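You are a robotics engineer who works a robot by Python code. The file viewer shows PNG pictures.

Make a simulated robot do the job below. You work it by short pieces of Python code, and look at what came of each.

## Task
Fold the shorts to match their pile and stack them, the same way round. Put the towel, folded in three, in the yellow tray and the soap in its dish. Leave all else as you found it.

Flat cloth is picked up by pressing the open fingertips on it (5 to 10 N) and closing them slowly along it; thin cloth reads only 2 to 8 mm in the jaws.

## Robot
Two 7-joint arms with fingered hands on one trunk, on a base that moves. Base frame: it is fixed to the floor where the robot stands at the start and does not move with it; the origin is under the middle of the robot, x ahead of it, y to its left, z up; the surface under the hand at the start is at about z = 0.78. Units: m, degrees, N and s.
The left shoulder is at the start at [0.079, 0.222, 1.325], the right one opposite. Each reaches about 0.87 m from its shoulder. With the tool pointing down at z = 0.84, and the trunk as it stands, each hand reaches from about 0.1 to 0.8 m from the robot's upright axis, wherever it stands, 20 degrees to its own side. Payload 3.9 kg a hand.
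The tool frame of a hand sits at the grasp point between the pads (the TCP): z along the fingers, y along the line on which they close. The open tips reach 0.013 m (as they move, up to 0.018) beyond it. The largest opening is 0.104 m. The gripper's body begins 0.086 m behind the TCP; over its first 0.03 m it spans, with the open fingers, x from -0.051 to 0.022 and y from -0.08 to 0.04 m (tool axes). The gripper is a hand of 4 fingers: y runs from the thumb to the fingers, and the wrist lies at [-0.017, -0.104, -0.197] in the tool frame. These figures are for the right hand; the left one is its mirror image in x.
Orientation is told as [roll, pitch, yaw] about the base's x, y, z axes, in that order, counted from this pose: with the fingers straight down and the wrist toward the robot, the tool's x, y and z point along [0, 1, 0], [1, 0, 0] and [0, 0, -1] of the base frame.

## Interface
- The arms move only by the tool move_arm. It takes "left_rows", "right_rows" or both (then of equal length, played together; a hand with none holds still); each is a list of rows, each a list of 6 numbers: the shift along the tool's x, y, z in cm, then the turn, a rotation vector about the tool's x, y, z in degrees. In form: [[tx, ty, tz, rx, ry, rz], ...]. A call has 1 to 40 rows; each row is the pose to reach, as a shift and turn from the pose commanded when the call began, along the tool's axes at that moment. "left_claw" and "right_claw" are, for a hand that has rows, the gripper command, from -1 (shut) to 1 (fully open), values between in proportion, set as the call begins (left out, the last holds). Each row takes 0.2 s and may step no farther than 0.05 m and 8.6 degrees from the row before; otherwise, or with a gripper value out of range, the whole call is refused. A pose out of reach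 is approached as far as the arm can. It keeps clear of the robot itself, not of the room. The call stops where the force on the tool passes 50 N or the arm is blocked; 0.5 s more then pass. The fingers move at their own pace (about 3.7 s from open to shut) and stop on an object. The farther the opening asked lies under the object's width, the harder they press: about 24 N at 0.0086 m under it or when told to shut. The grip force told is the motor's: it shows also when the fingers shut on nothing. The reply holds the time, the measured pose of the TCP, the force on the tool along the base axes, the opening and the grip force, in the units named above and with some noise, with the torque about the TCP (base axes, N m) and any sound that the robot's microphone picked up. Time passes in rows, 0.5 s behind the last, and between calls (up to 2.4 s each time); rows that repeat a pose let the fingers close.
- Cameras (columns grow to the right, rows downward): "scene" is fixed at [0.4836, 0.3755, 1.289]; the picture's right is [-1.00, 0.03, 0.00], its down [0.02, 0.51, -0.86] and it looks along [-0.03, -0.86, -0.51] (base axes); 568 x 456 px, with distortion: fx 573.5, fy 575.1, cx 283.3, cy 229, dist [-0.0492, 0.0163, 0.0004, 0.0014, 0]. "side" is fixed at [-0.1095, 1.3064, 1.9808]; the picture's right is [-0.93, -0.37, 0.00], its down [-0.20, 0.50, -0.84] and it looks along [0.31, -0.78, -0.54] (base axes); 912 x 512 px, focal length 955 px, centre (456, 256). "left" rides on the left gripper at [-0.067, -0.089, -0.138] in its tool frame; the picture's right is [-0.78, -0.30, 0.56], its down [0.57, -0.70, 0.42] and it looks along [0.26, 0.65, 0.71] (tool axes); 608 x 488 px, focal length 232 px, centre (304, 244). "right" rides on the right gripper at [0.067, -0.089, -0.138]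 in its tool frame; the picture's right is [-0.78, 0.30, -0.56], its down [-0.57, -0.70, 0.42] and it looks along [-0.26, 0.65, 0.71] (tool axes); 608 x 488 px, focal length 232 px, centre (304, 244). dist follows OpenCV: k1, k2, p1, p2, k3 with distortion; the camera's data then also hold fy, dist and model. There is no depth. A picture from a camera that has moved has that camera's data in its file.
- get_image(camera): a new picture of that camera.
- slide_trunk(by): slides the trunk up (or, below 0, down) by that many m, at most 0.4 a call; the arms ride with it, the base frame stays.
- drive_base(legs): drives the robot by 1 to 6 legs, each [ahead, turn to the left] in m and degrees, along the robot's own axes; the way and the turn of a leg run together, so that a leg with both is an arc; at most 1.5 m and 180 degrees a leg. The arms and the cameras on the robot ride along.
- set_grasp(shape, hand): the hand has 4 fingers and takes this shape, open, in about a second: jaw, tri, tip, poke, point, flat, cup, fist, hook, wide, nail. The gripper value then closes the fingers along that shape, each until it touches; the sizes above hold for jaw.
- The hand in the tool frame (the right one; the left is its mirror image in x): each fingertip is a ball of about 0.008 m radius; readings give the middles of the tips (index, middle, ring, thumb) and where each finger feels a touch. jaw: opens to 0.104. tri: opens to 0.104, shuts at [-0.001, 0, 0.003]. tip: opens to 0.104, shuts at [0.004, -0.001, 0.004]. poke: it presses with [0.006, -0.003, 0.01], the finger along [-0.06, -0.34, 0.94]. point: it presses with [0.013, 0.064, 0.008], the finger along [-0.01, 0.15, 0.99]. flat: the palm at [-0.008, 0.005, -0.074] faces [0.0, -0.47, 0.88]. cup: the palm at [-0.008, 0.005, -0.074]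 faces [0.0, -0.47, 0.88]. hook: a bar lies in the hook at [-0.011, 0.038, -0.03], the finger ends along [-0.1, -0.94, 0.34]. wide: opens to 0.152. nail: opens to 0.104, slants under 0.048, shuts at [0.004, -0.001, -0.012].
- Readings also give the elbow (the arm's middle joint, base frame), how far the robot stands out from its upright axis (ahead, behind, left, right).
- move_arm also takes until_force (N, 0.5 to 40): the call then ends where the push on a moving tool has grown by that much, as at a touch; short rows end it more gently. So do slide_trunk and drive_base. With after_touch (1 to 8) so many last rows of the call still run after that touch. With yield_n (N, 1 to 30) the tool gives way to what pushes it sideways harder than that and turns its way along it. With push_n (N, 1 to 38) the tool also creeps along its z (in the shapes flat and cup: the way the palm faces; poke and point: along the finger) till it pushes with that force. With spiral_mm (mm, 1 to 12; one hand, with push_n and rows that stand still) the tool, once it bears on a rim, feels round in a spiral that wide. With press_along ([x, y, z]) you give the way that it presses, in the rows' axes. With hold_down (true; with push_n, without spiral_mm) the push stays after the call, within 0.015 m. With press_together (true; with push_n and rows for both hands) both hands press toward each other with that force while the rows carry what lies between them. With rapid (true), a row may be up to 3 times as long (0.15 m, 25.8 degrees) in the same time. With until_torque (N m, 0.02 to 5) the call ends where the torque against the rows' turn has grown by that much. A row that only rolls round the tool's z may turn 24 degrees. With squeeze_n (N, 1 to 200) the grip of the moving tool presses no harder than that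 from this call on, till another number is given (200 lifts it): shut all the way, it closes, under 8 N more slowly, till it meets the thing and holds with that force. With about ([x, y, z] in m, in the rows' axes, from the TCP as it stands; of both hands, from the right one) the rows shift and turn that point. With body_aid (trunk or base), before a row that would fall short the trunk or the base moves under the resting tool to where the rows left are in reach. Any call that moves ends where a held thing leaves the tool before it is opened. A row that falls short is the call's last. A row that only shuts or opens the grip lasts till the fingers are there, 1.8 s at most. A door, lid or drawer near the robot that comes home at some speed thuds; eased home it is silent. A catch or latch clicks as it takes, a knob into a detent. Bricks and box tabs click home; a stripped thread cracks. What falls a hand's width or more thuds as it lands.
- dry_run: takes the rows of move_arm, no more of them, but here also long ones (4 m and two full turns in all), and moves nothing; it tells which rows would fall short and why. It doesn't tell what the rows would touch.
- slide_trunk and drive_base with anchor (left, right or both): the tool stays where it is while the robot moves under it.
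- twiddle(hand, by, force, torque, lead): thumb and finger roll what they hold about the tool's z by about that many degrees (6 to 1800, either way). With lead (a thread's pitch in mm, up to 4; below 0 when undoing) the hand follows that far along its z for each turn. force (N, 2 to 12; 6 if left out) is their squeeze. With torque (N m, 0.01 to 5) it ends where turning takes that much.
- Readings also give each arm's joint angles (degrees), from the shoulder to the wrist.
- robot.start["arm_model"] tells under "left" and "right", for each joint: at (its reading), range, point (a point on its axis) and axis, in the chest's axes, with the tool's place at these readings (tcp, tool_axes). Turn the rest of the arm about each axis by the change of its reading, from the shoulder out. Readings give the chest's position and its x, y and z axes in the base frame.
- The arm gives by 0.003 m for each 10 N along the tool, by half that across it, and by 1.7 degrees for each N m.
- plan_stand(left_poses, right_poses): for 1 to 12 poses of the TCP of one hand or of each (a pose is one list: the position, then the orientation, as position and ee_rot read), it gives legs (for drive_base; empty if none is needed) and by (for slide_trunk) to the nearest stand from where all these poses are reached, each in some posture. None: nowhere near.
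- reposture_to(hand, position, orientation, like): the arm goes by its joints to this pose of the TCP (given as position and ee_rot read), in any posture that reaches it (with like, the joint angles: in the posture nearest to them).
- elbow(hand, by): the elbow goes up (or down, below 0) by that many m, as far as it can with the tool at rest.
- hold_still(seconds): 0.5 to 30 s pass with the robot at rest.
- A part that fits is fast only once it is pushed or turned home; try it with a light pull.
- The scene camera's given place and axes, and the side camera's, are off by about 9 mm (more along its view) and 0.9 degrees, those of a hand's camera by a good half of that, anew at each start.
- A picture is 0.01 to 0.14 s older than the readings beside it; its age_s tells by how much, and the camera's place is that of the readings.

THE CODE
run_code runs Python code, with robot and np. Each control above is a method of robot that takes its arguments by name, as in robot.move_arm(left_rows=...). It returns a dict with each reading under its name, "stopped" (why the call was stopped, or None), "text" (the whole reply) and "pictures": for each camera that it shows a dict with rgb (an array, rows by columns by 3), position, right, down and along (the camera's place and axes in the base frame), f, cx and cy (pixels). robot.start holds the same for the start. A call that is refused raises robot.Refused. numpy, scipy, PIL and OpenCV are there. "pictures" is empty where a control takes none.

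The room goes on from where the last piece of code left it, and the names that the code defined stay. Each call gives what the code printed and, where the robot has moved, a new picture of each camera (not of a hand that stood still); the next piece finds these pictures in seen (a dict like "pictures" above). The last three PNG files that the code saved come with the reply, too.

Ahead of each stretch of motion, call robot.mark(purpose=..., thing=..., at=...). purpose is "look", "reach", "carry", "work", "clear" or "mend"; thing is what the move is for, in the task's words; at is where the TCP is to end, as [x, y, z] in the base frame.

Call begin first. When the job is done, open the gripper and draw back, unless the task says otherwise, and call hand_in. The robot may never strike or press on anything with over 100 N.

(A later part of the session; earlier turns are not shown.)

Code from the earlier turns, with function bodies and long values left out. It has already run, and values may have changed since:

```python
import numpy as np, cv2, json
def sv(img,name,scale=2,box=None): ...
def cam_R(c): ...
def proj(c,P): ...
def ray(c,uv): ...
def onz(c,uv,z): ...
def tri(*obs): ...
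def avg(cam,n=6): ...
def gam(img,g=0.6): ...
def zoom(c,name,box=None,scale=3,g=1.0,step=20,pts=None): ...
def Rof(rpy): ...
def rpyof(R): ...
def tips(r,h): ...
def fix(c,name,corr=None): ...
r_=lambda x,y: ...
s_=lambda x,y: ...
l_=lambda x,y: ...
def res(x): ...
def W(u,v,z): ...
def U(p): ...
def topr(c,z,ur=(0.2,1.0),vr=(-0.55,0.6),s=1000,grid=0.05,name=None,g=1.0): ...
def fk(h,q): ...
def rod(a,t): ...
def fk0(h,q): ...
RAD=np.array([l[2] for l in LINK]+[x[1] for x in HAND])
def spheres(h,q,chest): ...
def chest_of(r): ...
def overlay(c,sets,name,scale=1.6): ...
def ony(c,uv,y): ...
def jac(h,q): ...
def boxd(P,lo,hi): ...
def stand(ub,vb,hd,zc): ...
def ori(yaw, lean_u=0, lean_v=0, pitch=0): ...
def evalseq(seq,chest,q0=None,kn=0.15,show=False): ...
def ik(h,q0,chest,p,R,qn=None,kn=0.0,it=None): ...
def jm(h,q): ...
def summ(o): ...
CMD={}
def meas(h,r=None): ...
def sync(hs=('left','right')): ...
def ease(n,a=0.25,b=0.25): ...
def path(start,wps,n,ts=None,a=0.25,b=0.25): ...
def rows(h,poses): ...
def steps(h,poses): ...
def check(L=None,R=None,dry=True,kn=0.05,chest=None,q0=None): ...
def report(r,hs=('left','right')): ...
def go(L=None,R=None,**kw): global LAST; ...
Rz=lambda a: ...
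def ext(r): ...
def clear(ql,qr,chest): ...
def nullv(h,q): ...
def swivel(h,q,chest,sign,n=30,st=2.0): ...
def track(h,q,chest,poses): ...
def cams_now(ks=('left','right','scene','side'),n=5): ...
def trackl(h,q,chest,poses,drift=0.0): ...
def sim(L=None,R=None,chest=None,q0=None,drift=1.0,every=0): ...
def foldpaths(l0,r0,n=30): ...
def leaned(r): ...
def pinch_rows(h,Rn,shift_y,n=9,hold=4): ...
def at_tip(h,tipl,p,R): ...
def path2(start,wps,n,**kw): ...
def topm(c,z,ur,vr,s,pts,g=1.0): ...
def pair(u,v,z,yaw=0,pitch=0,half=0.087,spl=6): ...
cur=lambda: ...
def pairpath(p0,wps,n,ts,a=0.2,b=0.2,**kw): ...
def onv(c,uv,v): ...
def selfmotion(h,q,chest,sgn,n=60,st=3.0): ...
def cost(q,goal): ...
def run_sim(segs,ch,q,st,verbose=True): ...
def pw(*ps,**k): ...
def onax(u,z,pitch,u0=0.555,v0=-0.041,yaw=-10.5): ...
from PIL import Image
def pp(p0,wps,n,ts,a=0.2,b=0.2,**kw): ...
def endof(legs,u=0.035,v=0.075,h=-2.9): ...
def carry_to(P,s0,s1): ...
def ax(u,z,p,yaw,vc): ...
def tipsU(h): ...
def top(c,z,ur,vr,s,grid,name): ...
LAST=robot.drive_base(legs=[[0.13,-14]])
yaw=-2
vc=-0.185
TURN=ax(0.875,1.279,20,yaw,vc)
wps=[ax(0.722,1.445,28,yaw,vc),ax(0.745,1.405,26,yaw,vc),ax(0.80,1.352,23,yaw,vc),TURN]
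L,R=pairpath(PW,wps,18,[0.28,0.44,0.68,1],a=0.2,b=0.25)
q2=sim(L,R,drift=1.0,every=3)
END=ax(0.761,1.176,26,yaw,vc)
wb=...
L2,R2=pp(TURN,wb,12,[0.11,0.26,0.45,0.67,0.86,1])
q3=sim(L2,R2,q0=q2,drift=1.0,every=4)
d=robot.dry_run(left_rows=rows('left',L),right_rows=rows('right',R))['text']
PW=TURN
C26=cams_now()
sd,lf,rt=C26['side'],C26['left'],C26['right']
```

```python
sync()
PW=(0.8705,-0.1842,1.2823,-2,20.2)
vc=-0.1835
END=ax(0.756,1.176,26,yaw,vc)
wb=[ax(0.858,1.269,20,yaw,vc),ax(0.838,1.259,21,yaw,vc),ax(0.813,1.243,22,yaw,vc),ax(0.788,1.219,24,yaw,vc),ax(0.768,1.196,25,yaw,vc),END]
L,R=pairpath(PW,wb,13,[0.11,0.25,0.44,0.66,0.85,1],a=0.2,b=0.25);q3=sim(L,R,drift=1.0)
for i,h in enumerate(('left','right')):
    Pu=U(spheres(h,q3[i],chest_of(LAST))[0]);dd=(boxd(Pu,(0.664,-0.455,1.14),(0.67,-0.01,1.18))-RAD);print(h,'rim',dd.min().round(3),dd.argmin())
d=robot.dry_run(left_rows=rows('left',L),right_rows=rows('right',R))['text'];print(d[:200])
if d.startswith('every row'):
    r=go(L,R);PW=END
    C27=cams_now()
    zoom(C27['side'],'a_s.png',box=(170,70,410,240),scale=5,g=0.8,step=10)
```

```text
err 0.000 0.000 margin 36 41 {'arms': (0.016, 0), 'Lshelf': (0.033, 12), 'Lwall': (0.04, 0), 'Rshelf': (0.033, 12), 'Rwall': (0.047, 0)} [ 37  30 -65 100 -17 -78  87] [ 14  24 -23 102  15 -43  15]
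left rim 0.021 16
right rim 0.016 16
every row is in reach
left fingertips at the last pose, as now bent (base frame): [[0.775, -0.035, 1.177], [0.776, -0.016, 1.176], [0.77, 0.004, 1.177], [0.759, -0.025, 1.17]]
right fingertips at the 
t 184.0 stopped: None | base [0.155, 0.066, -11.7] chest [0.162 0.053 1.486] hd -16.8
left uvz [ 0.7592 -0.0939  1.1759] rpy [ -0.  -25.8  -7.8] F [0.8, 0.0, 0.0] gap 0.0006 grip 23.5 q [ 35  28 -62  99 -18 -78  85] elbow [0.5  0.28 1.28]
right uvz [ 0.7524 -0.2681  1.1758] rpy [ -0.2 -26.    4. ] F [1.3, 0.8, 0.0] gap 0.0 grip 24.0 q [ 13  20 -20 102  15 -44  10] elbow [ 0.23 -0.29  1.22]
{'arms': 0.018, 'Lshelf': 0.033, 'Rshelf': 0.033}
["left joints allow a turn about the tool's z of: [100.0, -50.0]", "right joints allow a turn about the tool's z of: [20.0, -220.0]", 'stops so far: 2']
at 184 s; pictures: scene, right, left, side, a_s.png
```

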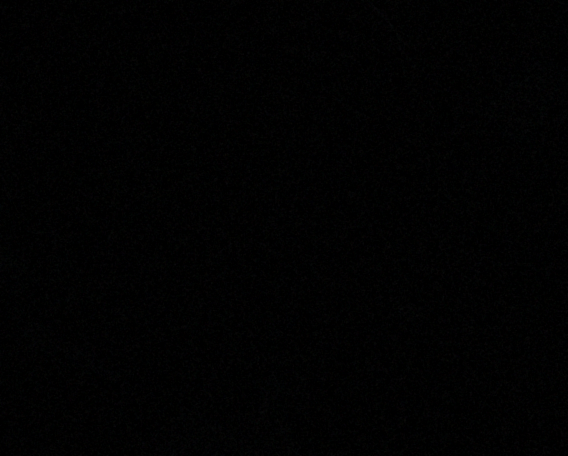

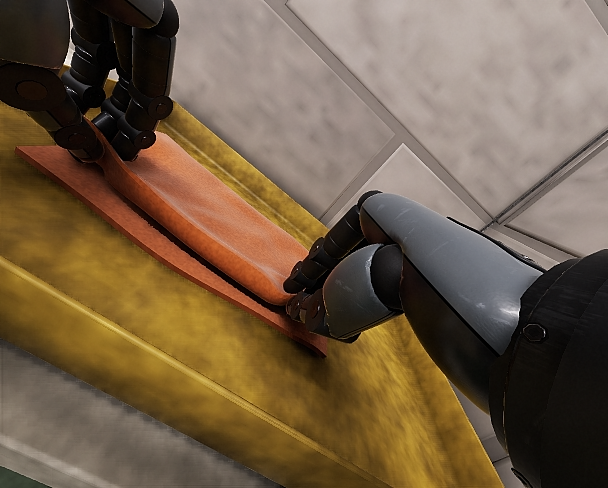

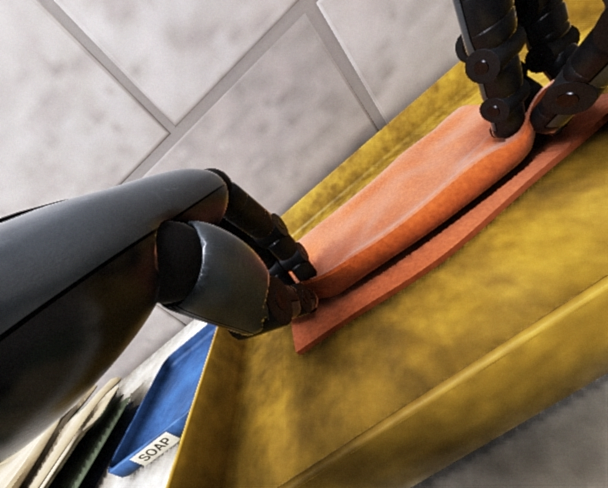

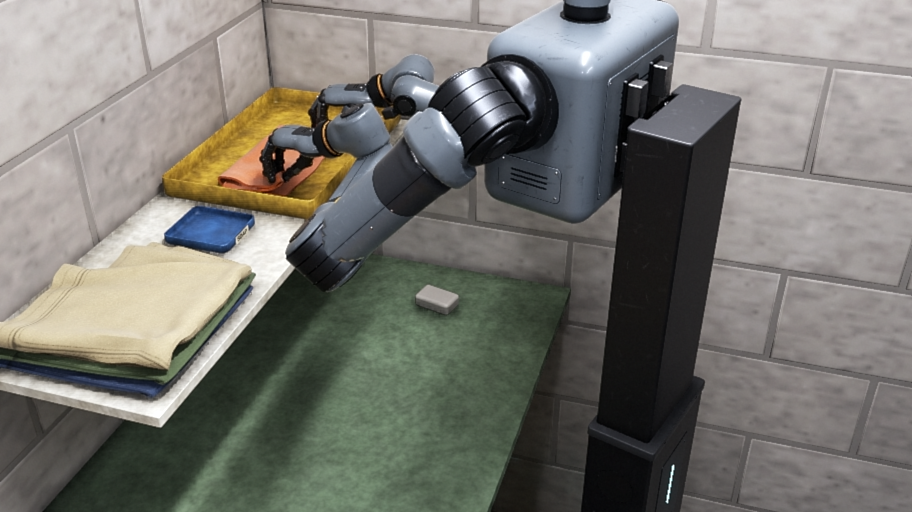

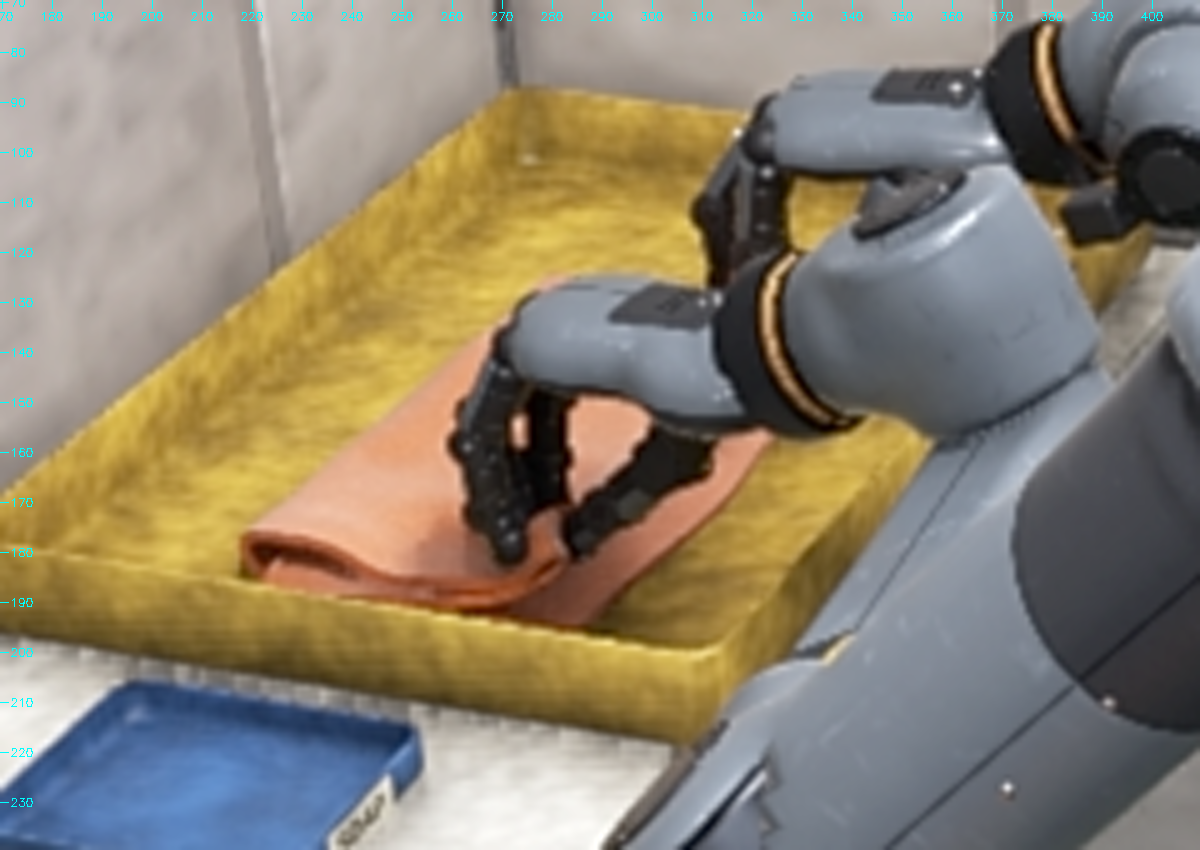

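```python
sd,lf,rt=C27['side'],C27['left'],C27['right']
p,e=tri((lf,(298,353)),(rt,(15,148)));print('tipL',U(p).round(3),e)
zt=p[2]
for n,c,uv in[('tipR',rt,(326,357)),('mid',rt,(150,250)),('mid',rt,(240,300)),('midL',lf,(440,262)),('midL',lf,(380,298))]: print(n,U(onz(c,uv,zt)).round(3))
for uv in[(218,180),(277,126)]: print('fold',U(onz(sd,uv,1.156)).round(3))
for uv in[(288,194),(312,172),(325,158)]: print('tip side',U(onz(sd,uv,1.147)).round(3))
zoom(lf,'a_l.png',box=(260,60,608,380),scale=3,g=0.8)
zoom(rt,'a_r.png',box=(0,60,380,380),scale=3,g=0.7)
```

```text
tipL [ 0.755 -0.059  1.137] [0.0005, 0.0005]
tipR [ 0.756 -0.328  1.137]
mid [ 0.745 -0.163  1.137]
mid [ 0.755 -0.236  1.137]
midL [ 0.745 -0.177  1.137]
midL [ 0.751 -0.133  1.137]
fold [ 0.882 -0.064  1.156]
fold [ 0.884 -0.314  1.156]
tip side [ 0.743 -0.069  1.147]
tip side [ 0.738 -0.162  1.147]
tip side [ 0.738 -0.225  1.147]
at 184 s; pictures: a_l.png, a_r.png
```

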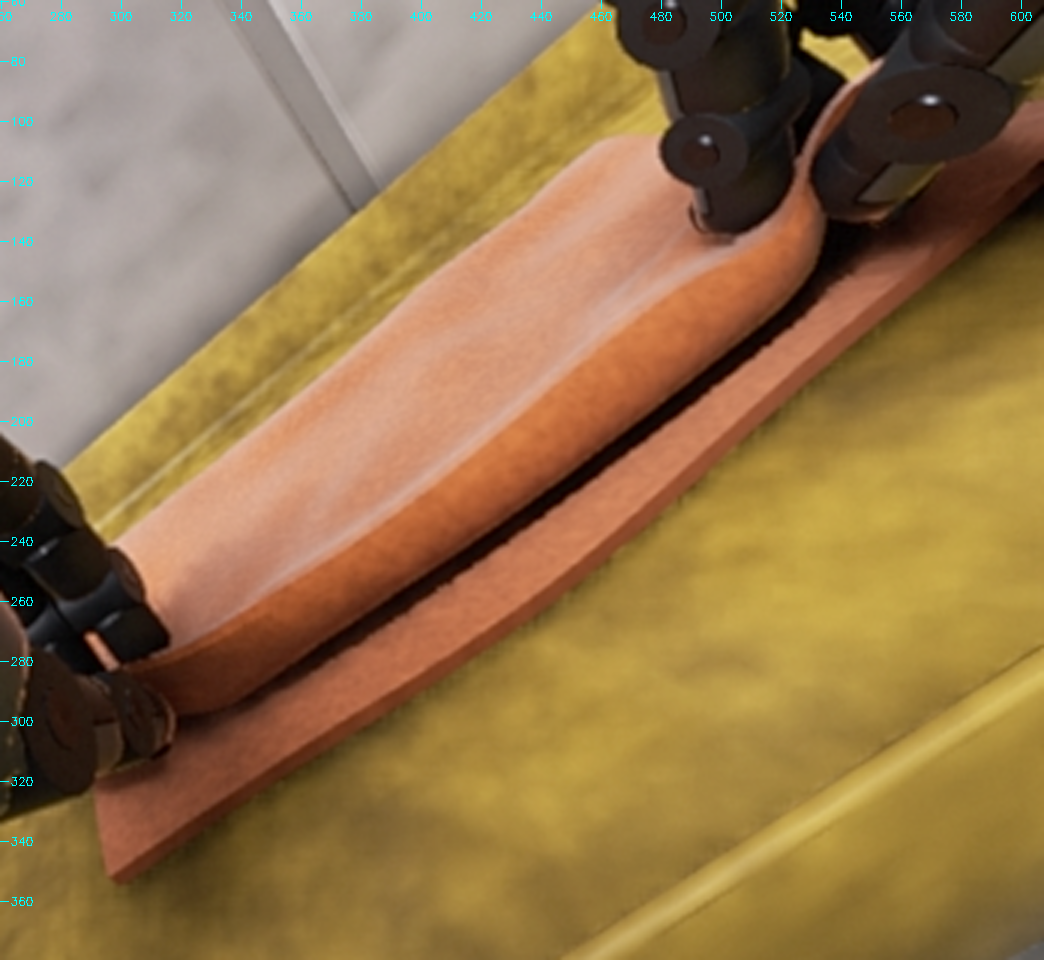

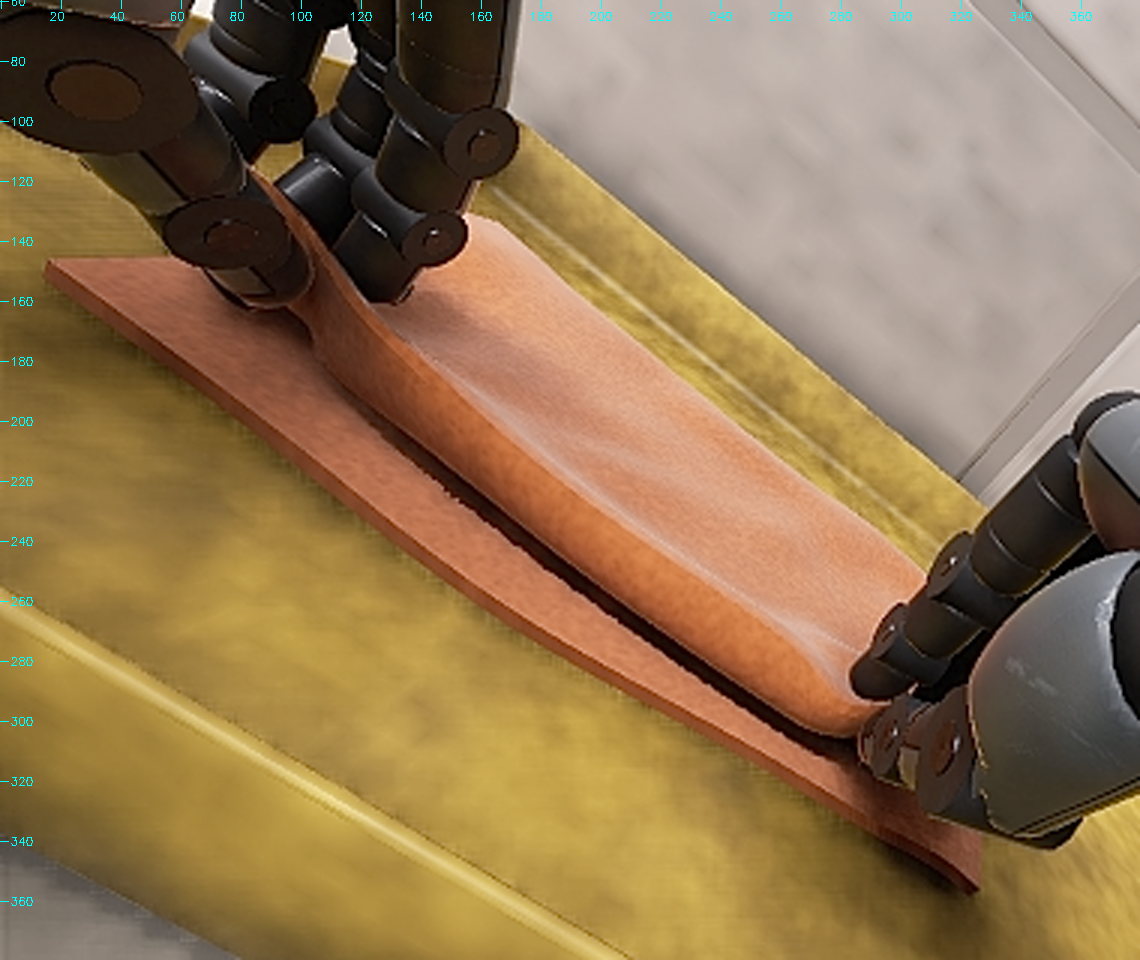

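```python
UP=ax(0.69,1.27,10,yaw,vc)
L1,R1=pairpath(PW,[ax(0.752,1.177,25,yaw,vc),ax(0.738,1.184,20,yaw,vc),ax(0.722,1.215,15,yaw,vc),UP],15,[0.27,0.55,0.75,1],a=0.1,b=0.15)
q3=sim(L1,R1,drift=1.0)
for h,Pp in(('left',L1),('right',R1)):
    tr=trackl(h,LAST[h+'_joint angles'],chest_of(LAST),Pp,1.0)
    print(h,[round(float((boxd(U(spheres(h,x[0],chest_of(LAST))[0]),(0.664,-0.455,1.14),(0.67,-0.01,1.18))-RAD).min()),3) for x in tr])
print(np.round([U(p[0])[[0,2]] for p in R1],3).tolist())
d=robot.dry_run(left_rows=rows('left',L1),right_rows=rows('right',R1))['text'];print(d[:30])
if d.startswith('every row'):
    robot.mark(purpose='clear',thing='towel',at=[float(x) for x in W(*UP[:3])])
    r=go(L1,R1,left_claw=0.0,right_claw=0.0);PW=UP
    C28=cams_now()
    zoom(C28['side'],'a_s.png',box=(170,70,410,240),scale=5,g=0.8,step=10)
    ims=[topr(C28[k],1.152,ur=(0.62,1.0),vr=(-0.42,0.04),s=1300,g=0.8) for k in('left','right','side')]
    Image.fromarray(np.hstack(ims)).save('a_top.png')
```

```text
err 0.000 0.000 margin 13 24 {'arms': (0.012, 14), 'Lshelf': (0.033, 0), 'Rshelf': (0.033, 0), 'Rwall': (0.058, 14)} [  42   27  -54  117    5 -102   74] [ 22  32 -19 120  29 -78  20]
left [0.021, 0.02, 0.02, 0.02, 0.02, 0.02, 0.022, 0.025, 0.032, 0.046, 0.059, 0.066, 0.075, 0.086, 0.091]
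right [0.016, 0.016, 0.016, 0.016, 0.016, 0.017, 0.019, 0.023, 0.031, 0.046, 0.055, 0.062, 0.072, 0.084, 0.089]
[[0.753, 1.176], [0.752, 1.176], [0.751, 1.176], [0.749, 1.177], [0.747, 1.178], [0.744, 1.179], [0.74, 1.181], [0.735, 1.184], [0.73, 1.191], [0.724, 1.204], [0.717, 1.218], [0.709, 1.233], [0.7, 1.249], [0.691, 1.264], [0.687, 1.27]]
every row is in reach
left fin
t 188.3 stopped: None | base [0.155, 0.066, -11.7] chest [0.162 0.053 1.486] hd -16.8
left uvz [ 0.6932 -0.0918  1.2696] rpy [  0.1 -10.2  -8.1] F [0.3, -0.2, -0.3] gap 0.052 grip 0.1 q [  40   24  -52  116    2 -102   71] elbow [0.52 0.25 1.29]
right uvz [ 0.6869 -0.266   1.2701] rpy [-0.  -9.7  4. ] F [1.2, 0.3, -0.3] gap 0.0531 grip 0.0 q [ 21  26 -16 119  26 -81  15] elbow [ 0.26 -0.33  1.25]
{'arms': 0.013}
["left joints allow a turn about the tool's z of: [260.0, -20.0]", "right joints allow a turn about the tool's z of: [20.0, -210.0]", 'stops so far: 2']
at 188 s; pictures: scene, right, left, side, a_s.png, a_top.png
```

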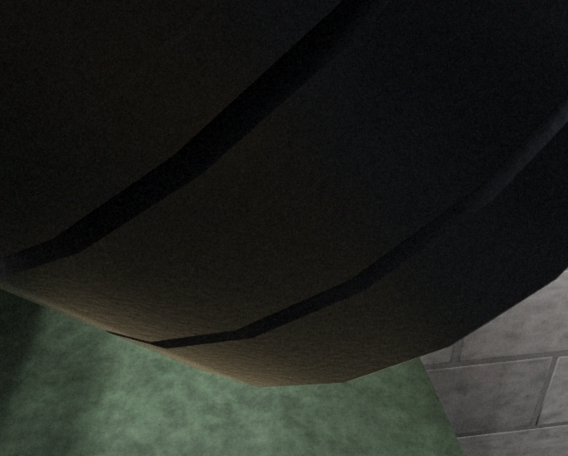

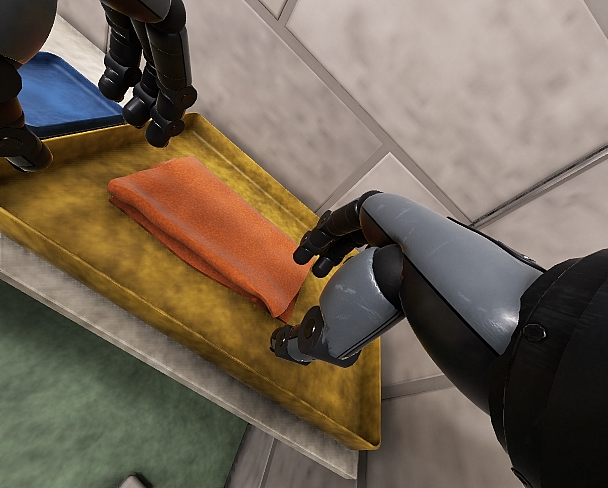

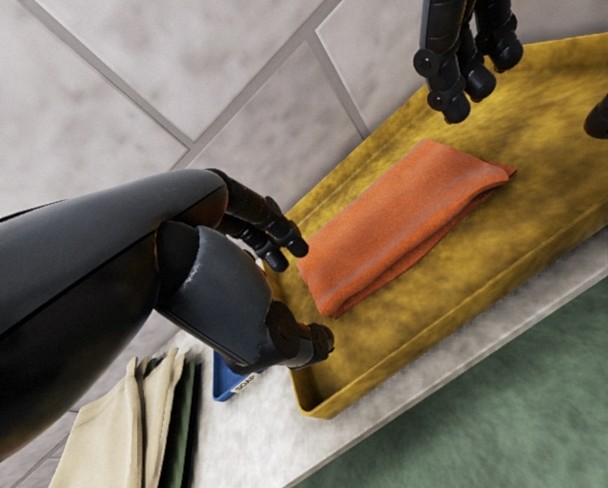

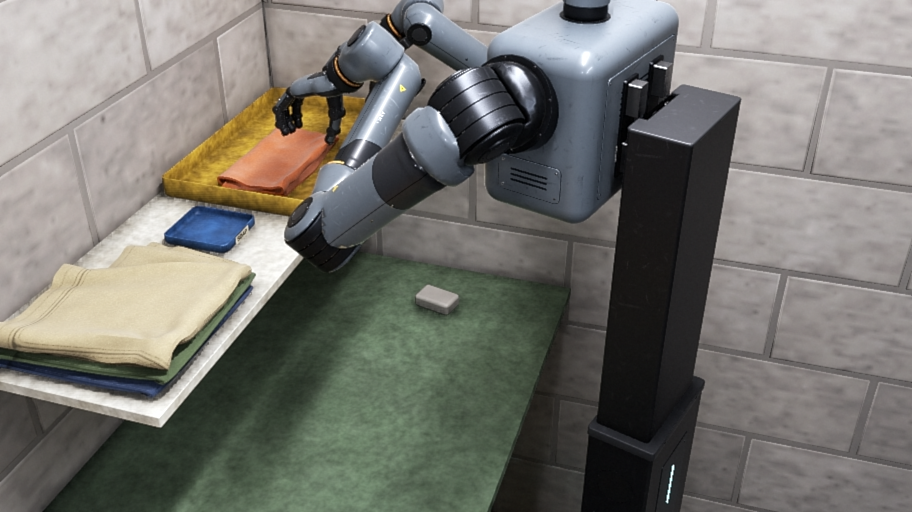

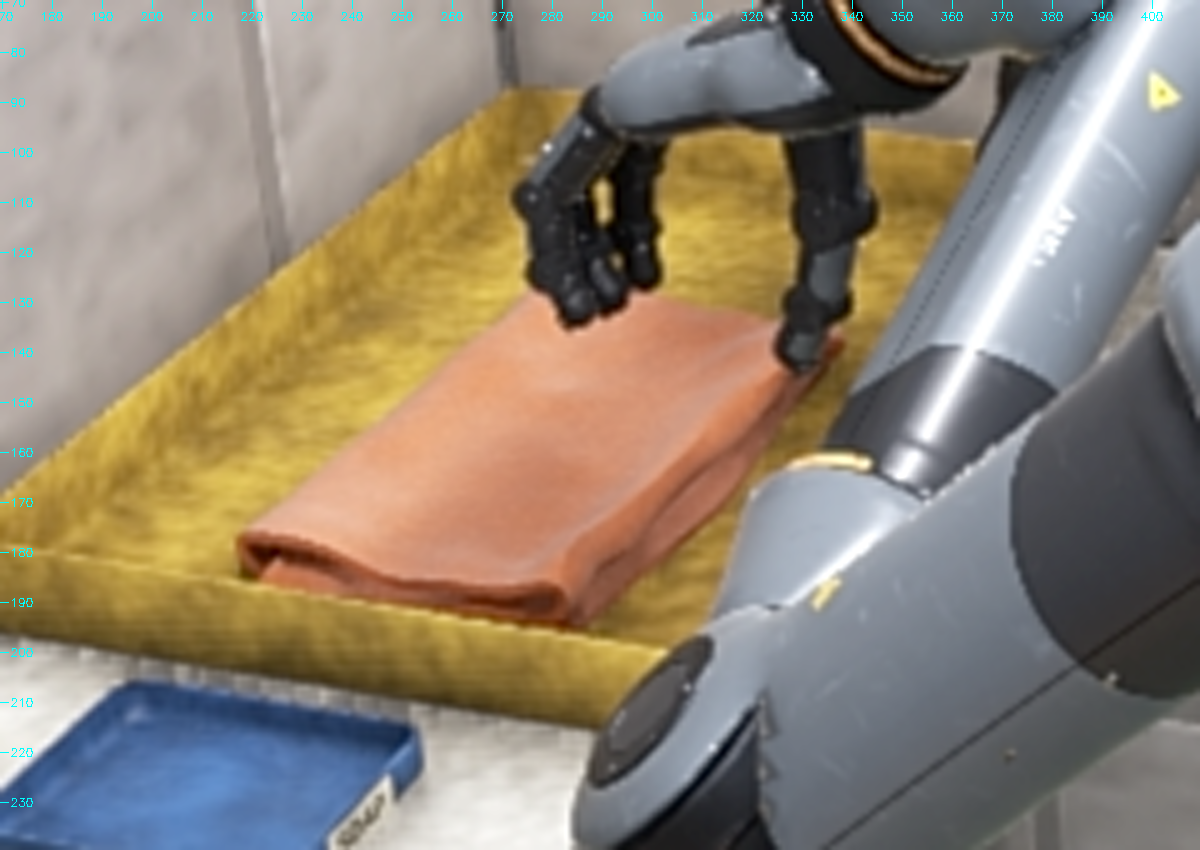

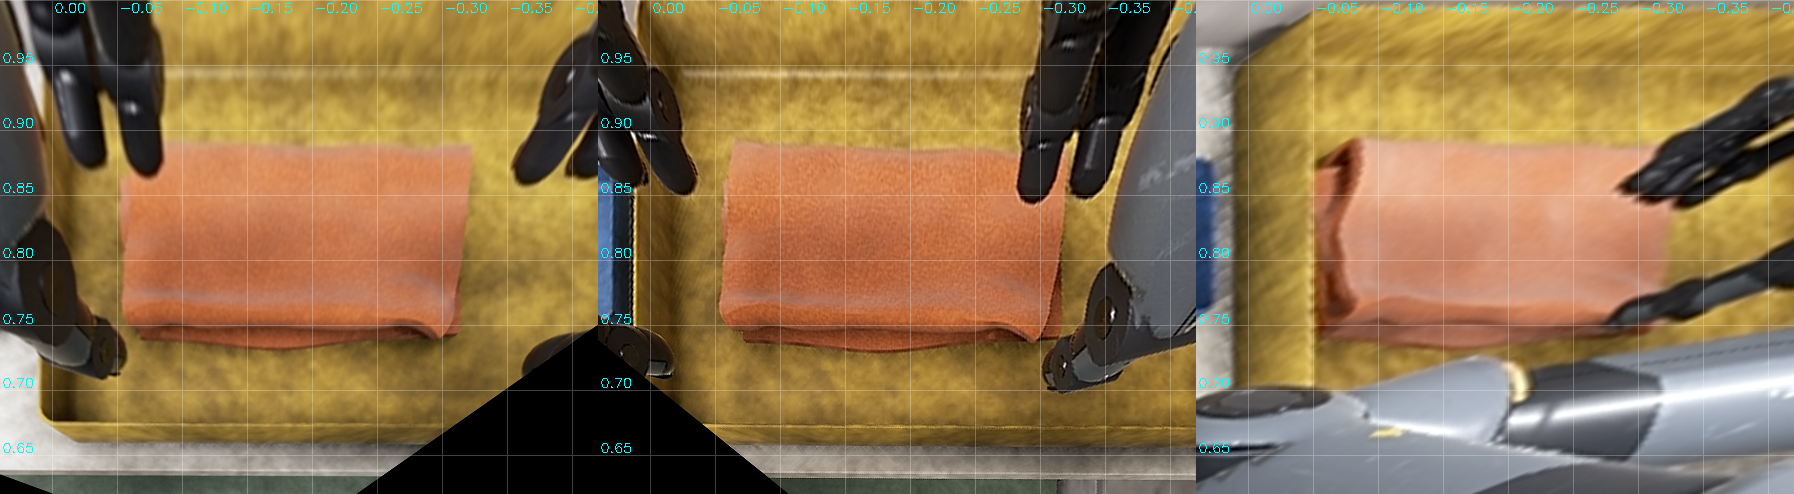

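```python
zoom(C26['scene'],'a_s.png',box=(160,265,260,335),scale=10,g=0.8,step=5)
zoom(C26['side'],'a_r.png',box=(405,275,470,325),scale=14,g=1.0,step=5)
a=topr(C26['scene'],0.805,ur=(0.46,0.63),vr=(-0.40,-0.23),s=3000,grid=0.02,g=0.8);b=topr(C26['side'],0.805,ur=(0.46,0.63),vr=(-0.40,-0.23),s=3000,grid=0.02)
c=topr(C26['side'],1.158,ur=(0.73,0.90),vr=(0.0,0.17),s=3000,grid=0.02)
Image.fromarray(np.hstack([x[:505,:505] for x in(a,b,c)])).save('a_top.png')
```

```text
at 188 s; pictures: a_s.png, a_r.png, a_top.png
```

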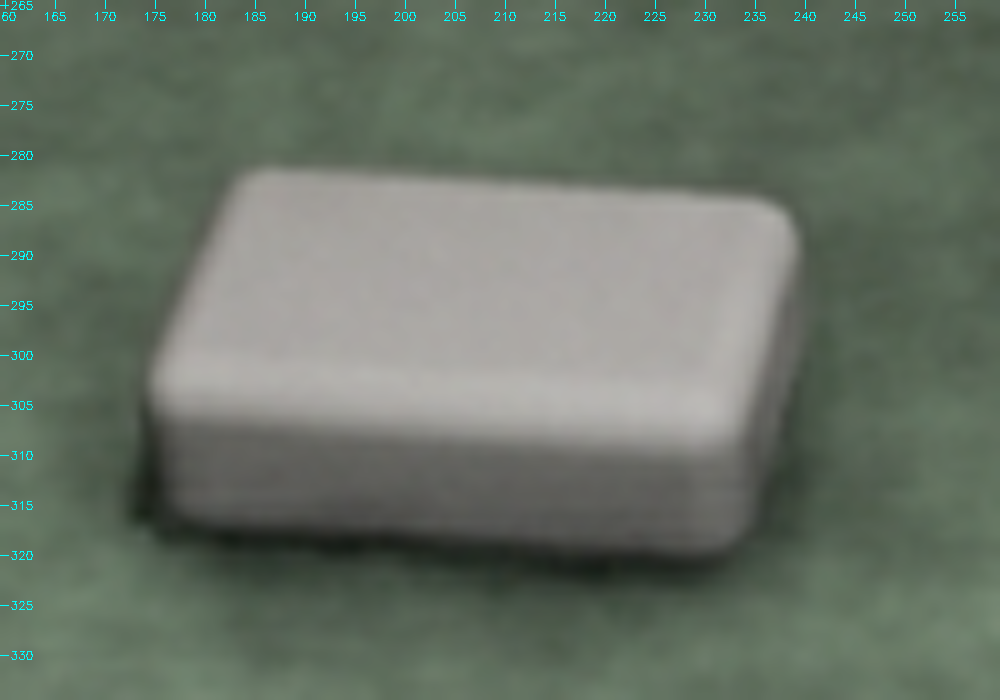

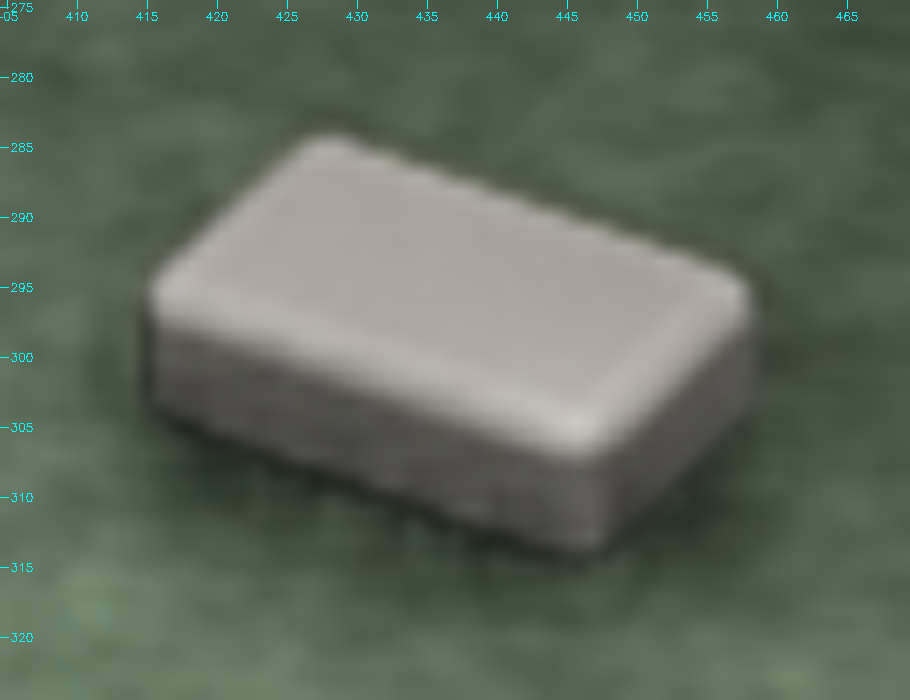

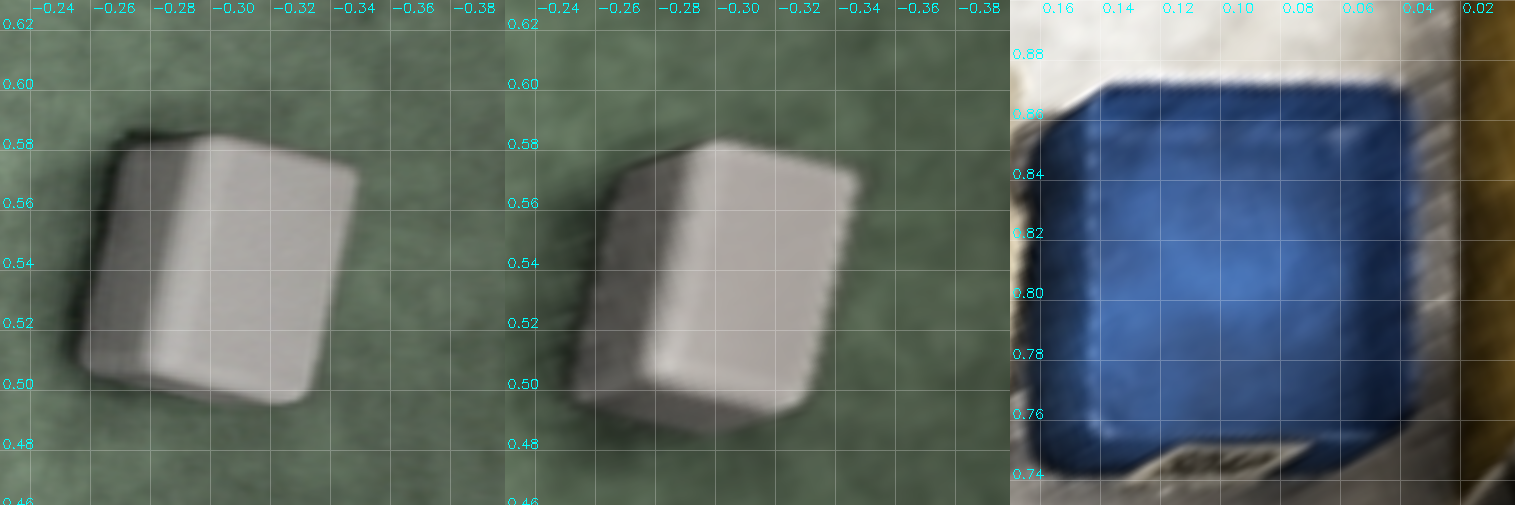

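```python
sync()
def P_(u,v,z,yaw,pitch=0,**k): return (W(u,v,z),ori(yaw,pitch=pitch,**k))
chH=chest_of(LAST);q0=(LAST['left_joint angles'],LAST['right_joint angles'])
dz=0.26
for park in [P_(0.34,-0.25,1.15,-10,40),P_(0.33,-0.24,1.12,-10,25)]:
    print('park')
    R=path(CMD['right'],[P_(0.55,-0.26,1.26,0,15),park],16,[0.4,1],a=0.15,b=0.3)
    L=path(CMD['left'],[P_(0.56,-0.10,1.26,-25,5),P_(0.52,-0.19,1.2,-65,0),P_(0.515,-0.30,0.86+dz,-100,0)],22,[0.33,0.66,1],a=0.15,b=0.25)
    R=R+[R[-1]]*6
    print(steps('left',L),steps('right',R));qa=sim(L,R,drift=1.0,every=3)
    for h,i in(('left',0),('right',1)): print(h,'elbow',U(spheres(h,qa[i],chH)[0]).round(2)[[3,4,5,6]].tolist())
    # trunk slide
    for k in np.linspace(0,dz,6):
        chk=stand(0.162,0.053,-16.8,1.486-k);print(round(k,2),{a:round(b,3) for a,b in clear(qa[0],qa[1],chk).items() if b<0.08})
    chL=stand(0.162,0.053,-16.8,1.486-dz)
    st=(P_(0.515,-0.30,0.86,-100,0),(park[0]-[0,0,dz],park[1]))
    qb,st2=run_sim([('grasp',[P_(0.535,-0.313,0.80,-102)],None,5),('carry',[P_(0.52,-0.25,0.90,-90),P_(0.52,-0.02,1.15,-45),P_(0.62,0.06,1.24,-20),P_(0.81,0.089,1.22,0)],None,24),('down',[P_(0.81,0.089,1.162,0)],None,4)],chL,qa,st)
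    Pu=U(spheres('left',qb[0],chL)[0]);print('pile',(boxd(Pu,(0.66,0.19,1.14),(0.97,0.53,1.21))-RAD).min().round(3))
```

```text
park
(np.float64(0.0251), np.float64(7.4)) (np.float64(0.031), np.float64(3.8))
0 [  39   24  -52  117    2 -103   71] [ 20  27 -16 121  26 -81  16] e 0.000 0.000 {'arms': 0.013}
3 [  37   24  -57  127    2 -108   72] [  6  30 -14 136  22 -81  18] e 0.000 0.000 {'arms': 0.018}
6 [  36   25  -61  133    4 -107   70] [-16  29 -13 143  14 -73  16] e 0.000 0.069 {'arms': 0.049}
9 [ 37  26 -63 132  12 -97  61] [-53  28 -14 143   2 -42  11] e 0.000 0.173 {}
12 [ 42  25 -66 123  23 -81  46] [-65  22 -17 143 -16   0  17] e 0.000 0.043 {}
15 [ 48  21 -69 111  35 -68  30] [-65  16 -17 141 -18  22  15] e 0.000 0.149 {'arms': 0.045}
18 [ 54  14 -72  96  48 -57  12] [-65  16 -17 141 -18  22  15] e 0.000 0.150 {'arms': 0.028}
21 [ 57  10 -73  88  55 -53   2] [-65  15 -17 141 -19  22  16] e 0.000 0.150 {'arms': 0.02}
err 0.000 0.173 margin 6 1 {'arms': (0.013, 0)} [ 57  10 -73  88  55 -53   2] [-65  15 -17 141 -19  22  16]
left elbow [[0.49, 0.19, 1.37], [0.54, 0.16, 1.33], [0.54, 0.08, 1.32], [0.53, 0.01, 1.32]]
right elbow [[-0.05, -0.13, 1.41], [-0.1, -0.12, 1.36], [-0.04, -0.14, 1.31], [0.03, -0.15, 1.29]]
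0.0 {'arms': 0.02, 'Rbody': 0.065}
0.05 {'arms': 0.02, 'Lshelf': 0.077, 'Rbody': 0.065}
0.1 {'arms': 0.02, 'Lshelf': 0.052, 'Rbody': 0.065}
0.16 {'arms': 0.02, 'Lshelf': 0.023, 'Rbody': 0.065}
0.21 {'arms': 0.02, 'Lshelf': 0.02, 'Rbody': 0.065}
0.26 {'arms': 0.02, 'Lshelf': 0.043, 'Rbody': 0.065}
   grasp err 0.000 0.150 margin 26 1 {'arms': (0.019, 0), 'Lshelf': (0.047, 0)} [ 57   4 -76  72  61 -45  -9] [-65  15 -17 141 -20  22  16]
   carry err 0.073 0.151 margin 1 1 {'arms': (0.021, 0), 'Lshelf': (0.002, 12)} [  69   66  -39  111   62 -101   67] [-65  14 -17 140 -22  23  19]
   down err 0.000 0.151 margin 15 1 {'Lshelf': (0.017, 3)} [ 62  67 -42 115  58 -95  70] [-65  14 -17 140 -23  23  19]
pile 0.021
park
(np.float64(0.0251), np.float64(7.4)) (np.float64(0.0351), np.float64(1.8))
0 [  39   24  -52  117    2 -103   71] [ 20  27 -16 121  25 -81  15] e 0.000 0.000 {'arms': 0.013}
3 [  37   24  -57  127    2 -108   72] [  5  30 -14 136  22 -80  18] e 0.000 0.000 {'arms': 0.02}
6 [  36   25  -61  133    4 -107   70] [-15  29 -13 143  14 -73  17] e 0.000 0.068 {'arms': 0.048}
9 [ 37  26 -63 132  12 -97  61] [-50  28 -16 143   1 -49  12] e 0.000 0.169 {}
12 [ 42  25 -66 123  23 -81  46] [-65  26 -19 143 -16 -15  19] e 0.000 0.039 {}
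15 [ 48  21 -69 111  35 -68  30] [-65  20 -19 143 -25   2  23] e 0.000 0.130 {'arms': 0.046}
18 [ 54  14 -72  96  48 -57  12] [-65  20 -19 143 -29   3  26] e 0.000 0.137 {'arms': 0.018}
21 [ 57  10 -73  88  55 -53   2] [-65  19 -19 143 -31   4  29] e 0.000 0.142 {'arms': 0.009}
err 0.000 0.169 margin 6 1 {'arms': (0.009, 21)} [ 57  10 -73  88  55 -53   2] [-65  19 -19 143 -31   4  29]
left elbow [[0.49, 0.19, 1.37], [0.54, 0.16, 1.33], [0.54, 0.08, 1.32], [0.53, 0.01, 1.32]]
right elbow [[-0.05, -0.15, 1.41], [-0.11, -0.14, 1.36], [-0.04, -0.15, 1.32], [0.02, -0.16, 1.29]]
0.0 {'arms': 0.009, 'Rbody': 0.064}
0.05 {'arms': 0.009, 'Lshelf': 0.077, 'Rbody': 0.064}
0.1 {'arms': 0.009, 'Lshelf': 0.052, 'Rbody': 0.064}
0.16 {'arms': 0.009, 'Lshelf': 0.023, 'Rbody': 0.064}
0.21 {'arms': 0.009, 'Lshelf': 0.02, 'Rbody': 0.064}
0.26 {'arms': 0.009, 'Lshelf': 0.043, 'Rbody': 0.064}
   grasp err 0.000 0.146 margin 26 1 {'arms': (0.009, 2), 'Lshelf': (0.047, 0)} [ 57   4 -76  72  61 -45  -9] [-65  19 -18 143 -35   5  33]
   carry err 0.073 0.145 margin 1 1 {'arms': (0.01, 0), 'Lshelf': (0.002, 12)} [  69   66  -39  111   62 -101   67] [-65  17 -16 141 -44   7  43]
   down err 0.000 0.145 margin 15 1 {'Lshelf': (0.017, 3)} [ 62  67 -42 115  58 -95  70] [-65  17 -16 141 -45   7  44]
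pile 0.021
at 188 s; pictures: none, as the robot has not moved
```

```python
dz=0.15
park=P_(0.31,-0.25,1.01,-10,5)
R=path(CMD['right'],[P_(0.575,-0.265,1.245,2,5),P_(0.49,-0.26,1.09,-3,0),park],17,[0.27,0.62,1],a=0.15,b=0.3)
L=path(CMD['left'],[P_(0.56,-0.09,1.26,-22,5),P_(0.515,-0.16,1.15,-60,0),P_(0.515,-0.30,0.865+dz,-100,0)],23,[0.33,0.64,1],a=0.15,b=0.25)
R=R+[R[-1]]*6
print(steps('left',L),steps('right',R));qa=sim(L,R,drift=1.0,every=2)
for k in np.linspace(0,dz,4):
    chk=stand(0.162,0.053,-16.8,1.486-k);print(round(k,2),{a:round(b,3) for a,b in clear(qa[0],qa[1],chk).items() if b<0.08})
chL=stand(0.162,0.053,-16.8,1.486-dz)
st=(P_(0.515,-0.30,0.865,-100,0),(park[0]-[0,0,dz],park[1]))
qb,st2=run_sim([('grasp',[P_(0.535,-0.313,0.80,-102)],None,5),('carry',[P_(0.525,-0.27,0.90,-95),P_(0.53,-0.08,1.15,-55),P_(0.64,0.02,1.25,-25),P_(0.81,0.089,1.22,0)],None,24),('down',[P_(0.81,0.089,1.162,0)],None,4)],chL,qa,st)
Pu=U(spheres('left',qb[0],chL)[0]);print('pile',(boxd(Pu,(0.66,0.19,1.14),(0.97,0.53,1.21))-RAD).min().round(3))
print(np.c_[Pu,RAD].round(3))
d=robot.dry_run(left_rows=rows('left',L),right_rows=rows('right',R))['text'];print(d[:300])
```

```text
(np.float64(0.0279), np.float64(7.3)) (np.float64(0.0417), np.float64(1.6))
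0 [  39   24  -52  117    2 -103   71] [ 20  27 -16 121  26 -82  15] e 0.000 0.000 {'arms': 0.013}
2 [  38   24  -55  123    1 -107   73] [ 11  30 -14 131  26 -86  17] e 0.000 0.000 {'arms': 0.018}
4 [  36   24  -58  129    1 -110   73] [  2  31 -14 139  24 -86  18] e 0.000 0.000 {'arms': 0.026}
6 [  35   25  -61  133    3 -109   72] [ -8  32 -17 139  18 -79  18] e 0.000 0.000 {'arms': 0.033}
8 [  35   27  -63  135    6 -105   69] [-18  31 -21 135  11 -68  18] e 0.000 0.000 {}
10 [ 34  29 -67 133   9 -93  62] [-30  31 -23 134   4 -58  20] e 0.000 0.000 {}
12 [ 36  29 -71 126  14 -79  53] [-45  31 -23 134  -4 -43  21] e 0.000 0.000 {}
14 [ 39  27 -74 117  20 -68  44] [-58  28 -21 132 -11 -29  22] e 0.000 0.000 {}
16 [ 44  23 -77 106  28 -57  33] [-63  27 -20 131 -14 -22  23] e 0.000 0.000 {}
18 [ 49  16 -81  92  39 -47  20] [-63  28 -20 131 -15 -22  24] e 0.000 0.000 {}
20 [ 54   8 -84  79  51 -39   6] [-63  29 -21 131 -16 -22  26] e 0.000 0.000 {}
22 [ 56   5 -85  72  57 -37  -1] [-63  29 -21 131 -17 -22  27] e 0.000 0.000 {}
err 0.000 0.000 margin 5 2 {'arms': (0.013, 0), 'Lshelf': (0.051, 22)} [ 56   5 -85  72  57 -37  -1] [-63  29 -21 131 -17 -22  27]
0.0 {'Lshelf': 0.051}
0.05 {'Lshelf': 0.023}
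0.1 {'Lshelf': 0.02}
0.15 {'Lshelf': 0.04}
   grasp err 0.000 0.000 margin 13 3 {'Lshelf': (0.045, 0)} [ 55  -9 -85  44  77 -31 -27] [-63  31 -21 130 -19 -21  31]
   carry err 0.055 0.000 margin 1 3 {'Lshelf': (0.021, 4)} [ 51  61 -37 116  48 -95  68] [-61  37 -22 128 -29 -21  47]
   down err 0.000 0.000 margin 20 4 {'Lshelf': (0.017, 3)} [ 46  61 -41 116  42 -89  71] [-61  38 -23 128 -31 -21  49]
pile 0.046
[[0.303 0.233 1.341 0.078]
 [0.366 0.291 1.32  0.062]
 [0.416 0.334 1.301 0.055]
 [0.467 0.378 1.281 0.055]
 [0.534 0.403 1.264 0.068]
 [0.581 0.339 1.273 0.055]
 [0.604 0.274 1.285 0.048]
 [0.62  0.206 1.296 0.045]
 [0.635 0.138 1.306 0.043]
 [0.649 0.081 1.316 0.046]
 [0.698 0.103 1.353 0.05 ]
 [0.725 0.114 1.373 0.046]
 [0.742 0.106 1.311 0.045]
 [0.78  0.102 1.277 0.038]
 [0.825 0.102 1.252 0.036]
 [0.85  0.102 1.212 0.032]
 [0.77  0.089 1.217 0.02 ]
 [0.721 0.022 1.3   0.026]
 [0.82  0.099 1.182 0.025]]
every row is in reach
left fingertips at the last pose, as now bent (base frame): [[0.527, -0.287, 1.012], [0.548, -0.289, 1.012], [0.569, -0.29, 1.016], [0.543, -0.219, 1.013]]
right fingertips at the last pose, as now bent (base frame): [[0.367, -0.214, 1.008], [0.365, -0.235, 1.008], [0.363, -0.2
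at 188 s; pictures: scene, side
```

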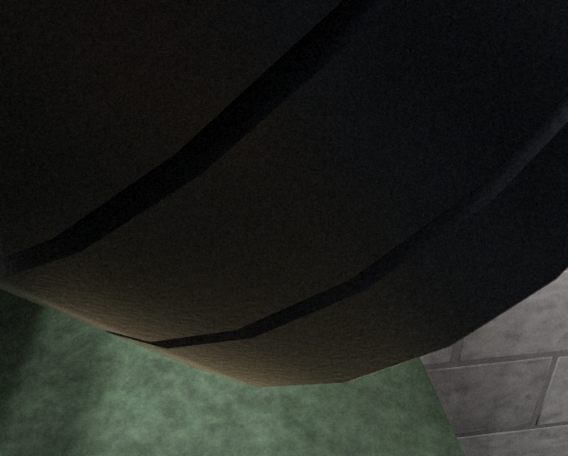

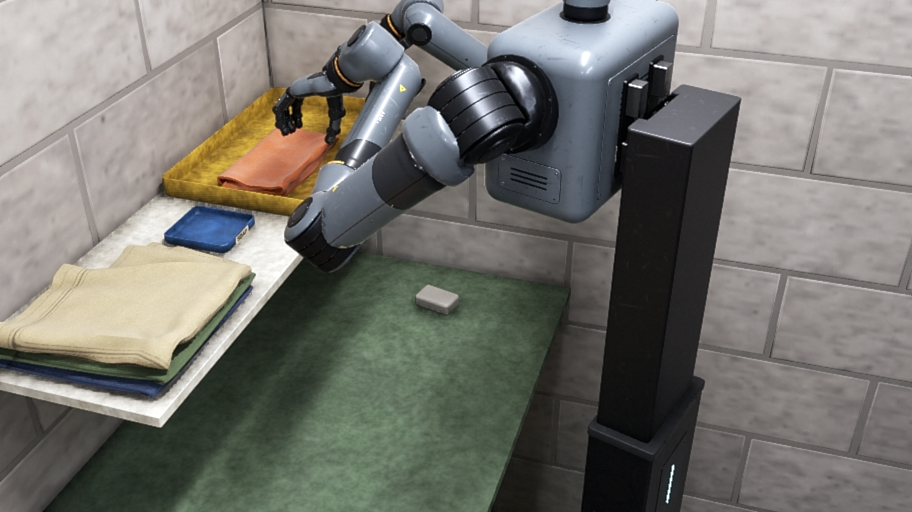

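```python
dz=0.18
park=P_(0.325,-0.255,1.04,-10,5)
R=path(CMD['right'],[P_(0.58,-0.265,1.245,2,5),P_(0.495,-0.26,1.10,-3,0),park],17,[0.28,0.63,1],a=0.15,b=0.3)
L=path(CMD['left'],[P_(0.56,-0.095,1.26,-22,5),P_(0.505,-0.17,1.16,-60,0),P_(0.495,-0.295,0.87+dz,-98,0)],22,[0.33,0.65,1],a=0.15,b=0.25)
R=R+[R[-1]]*5
print(steps('left',L),steps('right',R));qa=sim(L,R,drift=1.0)
for k in np.linspace(0,dz,5):
    chk=stand(0.162,0.053,-16.8,1.486-k);print(round(k,2),{a:round(b,3) for a,b in clear(qa[0],qa[1],chk).items() if b<0.08})
chL=stand(0.162,0.053,-16.8,1.486-dz)
st=(P_(0.495,-0.295,0.87,-98,0),(park[0]-[0,0,dz],park[1]))
qb,st2=run_sim([('grasp',[P_(0.535,-0.313,0.80,-102)],None,5),('carry',[P_(0.495,-0.29,0.88,-97),P_(0.50,-0.22,1.05,-80),P_(0.55,-0.16,1.23,-55,5),P_(0.70,-0.04,1.26,-22,5),P_(0.81,0.089,1.215,0)],None,28),('down',[P_(0.81,0.089,1.162,0)],None,4)],chL,qa,st)
Pu=U(spheres('left',qb[0],chL)[0]);print('pile',(boxd(Pu,(0.66,0.19,1.14),(0.97,0.53,1.21))-RAD).min().round(3),Pu[4].round(2))
d=robot.dry_run(left_rows=rows('left',L),right_rows=rows('right',R))['text'];print(d[:30])
```

```text
(np.float64(0.0274), np.float64(7.3)) (np.float64(0.0397), np.float64(1.7))
err 0.000 0.000 margin 5 3 {'arms': (0.013, 0)} [ 55   8 -83  83  49 -43   9] [-62  33 -20 136 -15 -27  30]
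0.0 {}
0.04 {'Lshelf': 0.064}
0.09 {'Lshelf': 0.045}
0.14 {'Lshelf': 0.043}
0.18 {'Lshelf': 0.047}
   grasp err 0.000 0.000 margin 19 3 {'Lshelf': (0.049, 0)} [ 57  -3 -85  55  71 -33 -18] [-62  36 -21 136 -18 -27  34]
   carry err 0.000 0.000 margin 11 4 {'Lshelf': (0.017, 9)} [ 55  63 -38 115  52 -96  69] [-60  46 -22 134 -30 -26  54]
   down err 0.000 0.000 margin 20 6 {'Lshelf': (0.017, 3)} [ 50  64 -41 117  47 -91  71] [-60  47 -23 134 -31 -26  57]
pile 0.04 [0.54 0.4  1.26]
every row is in reach
left fin
at 188 s; pictures: scene, side
```

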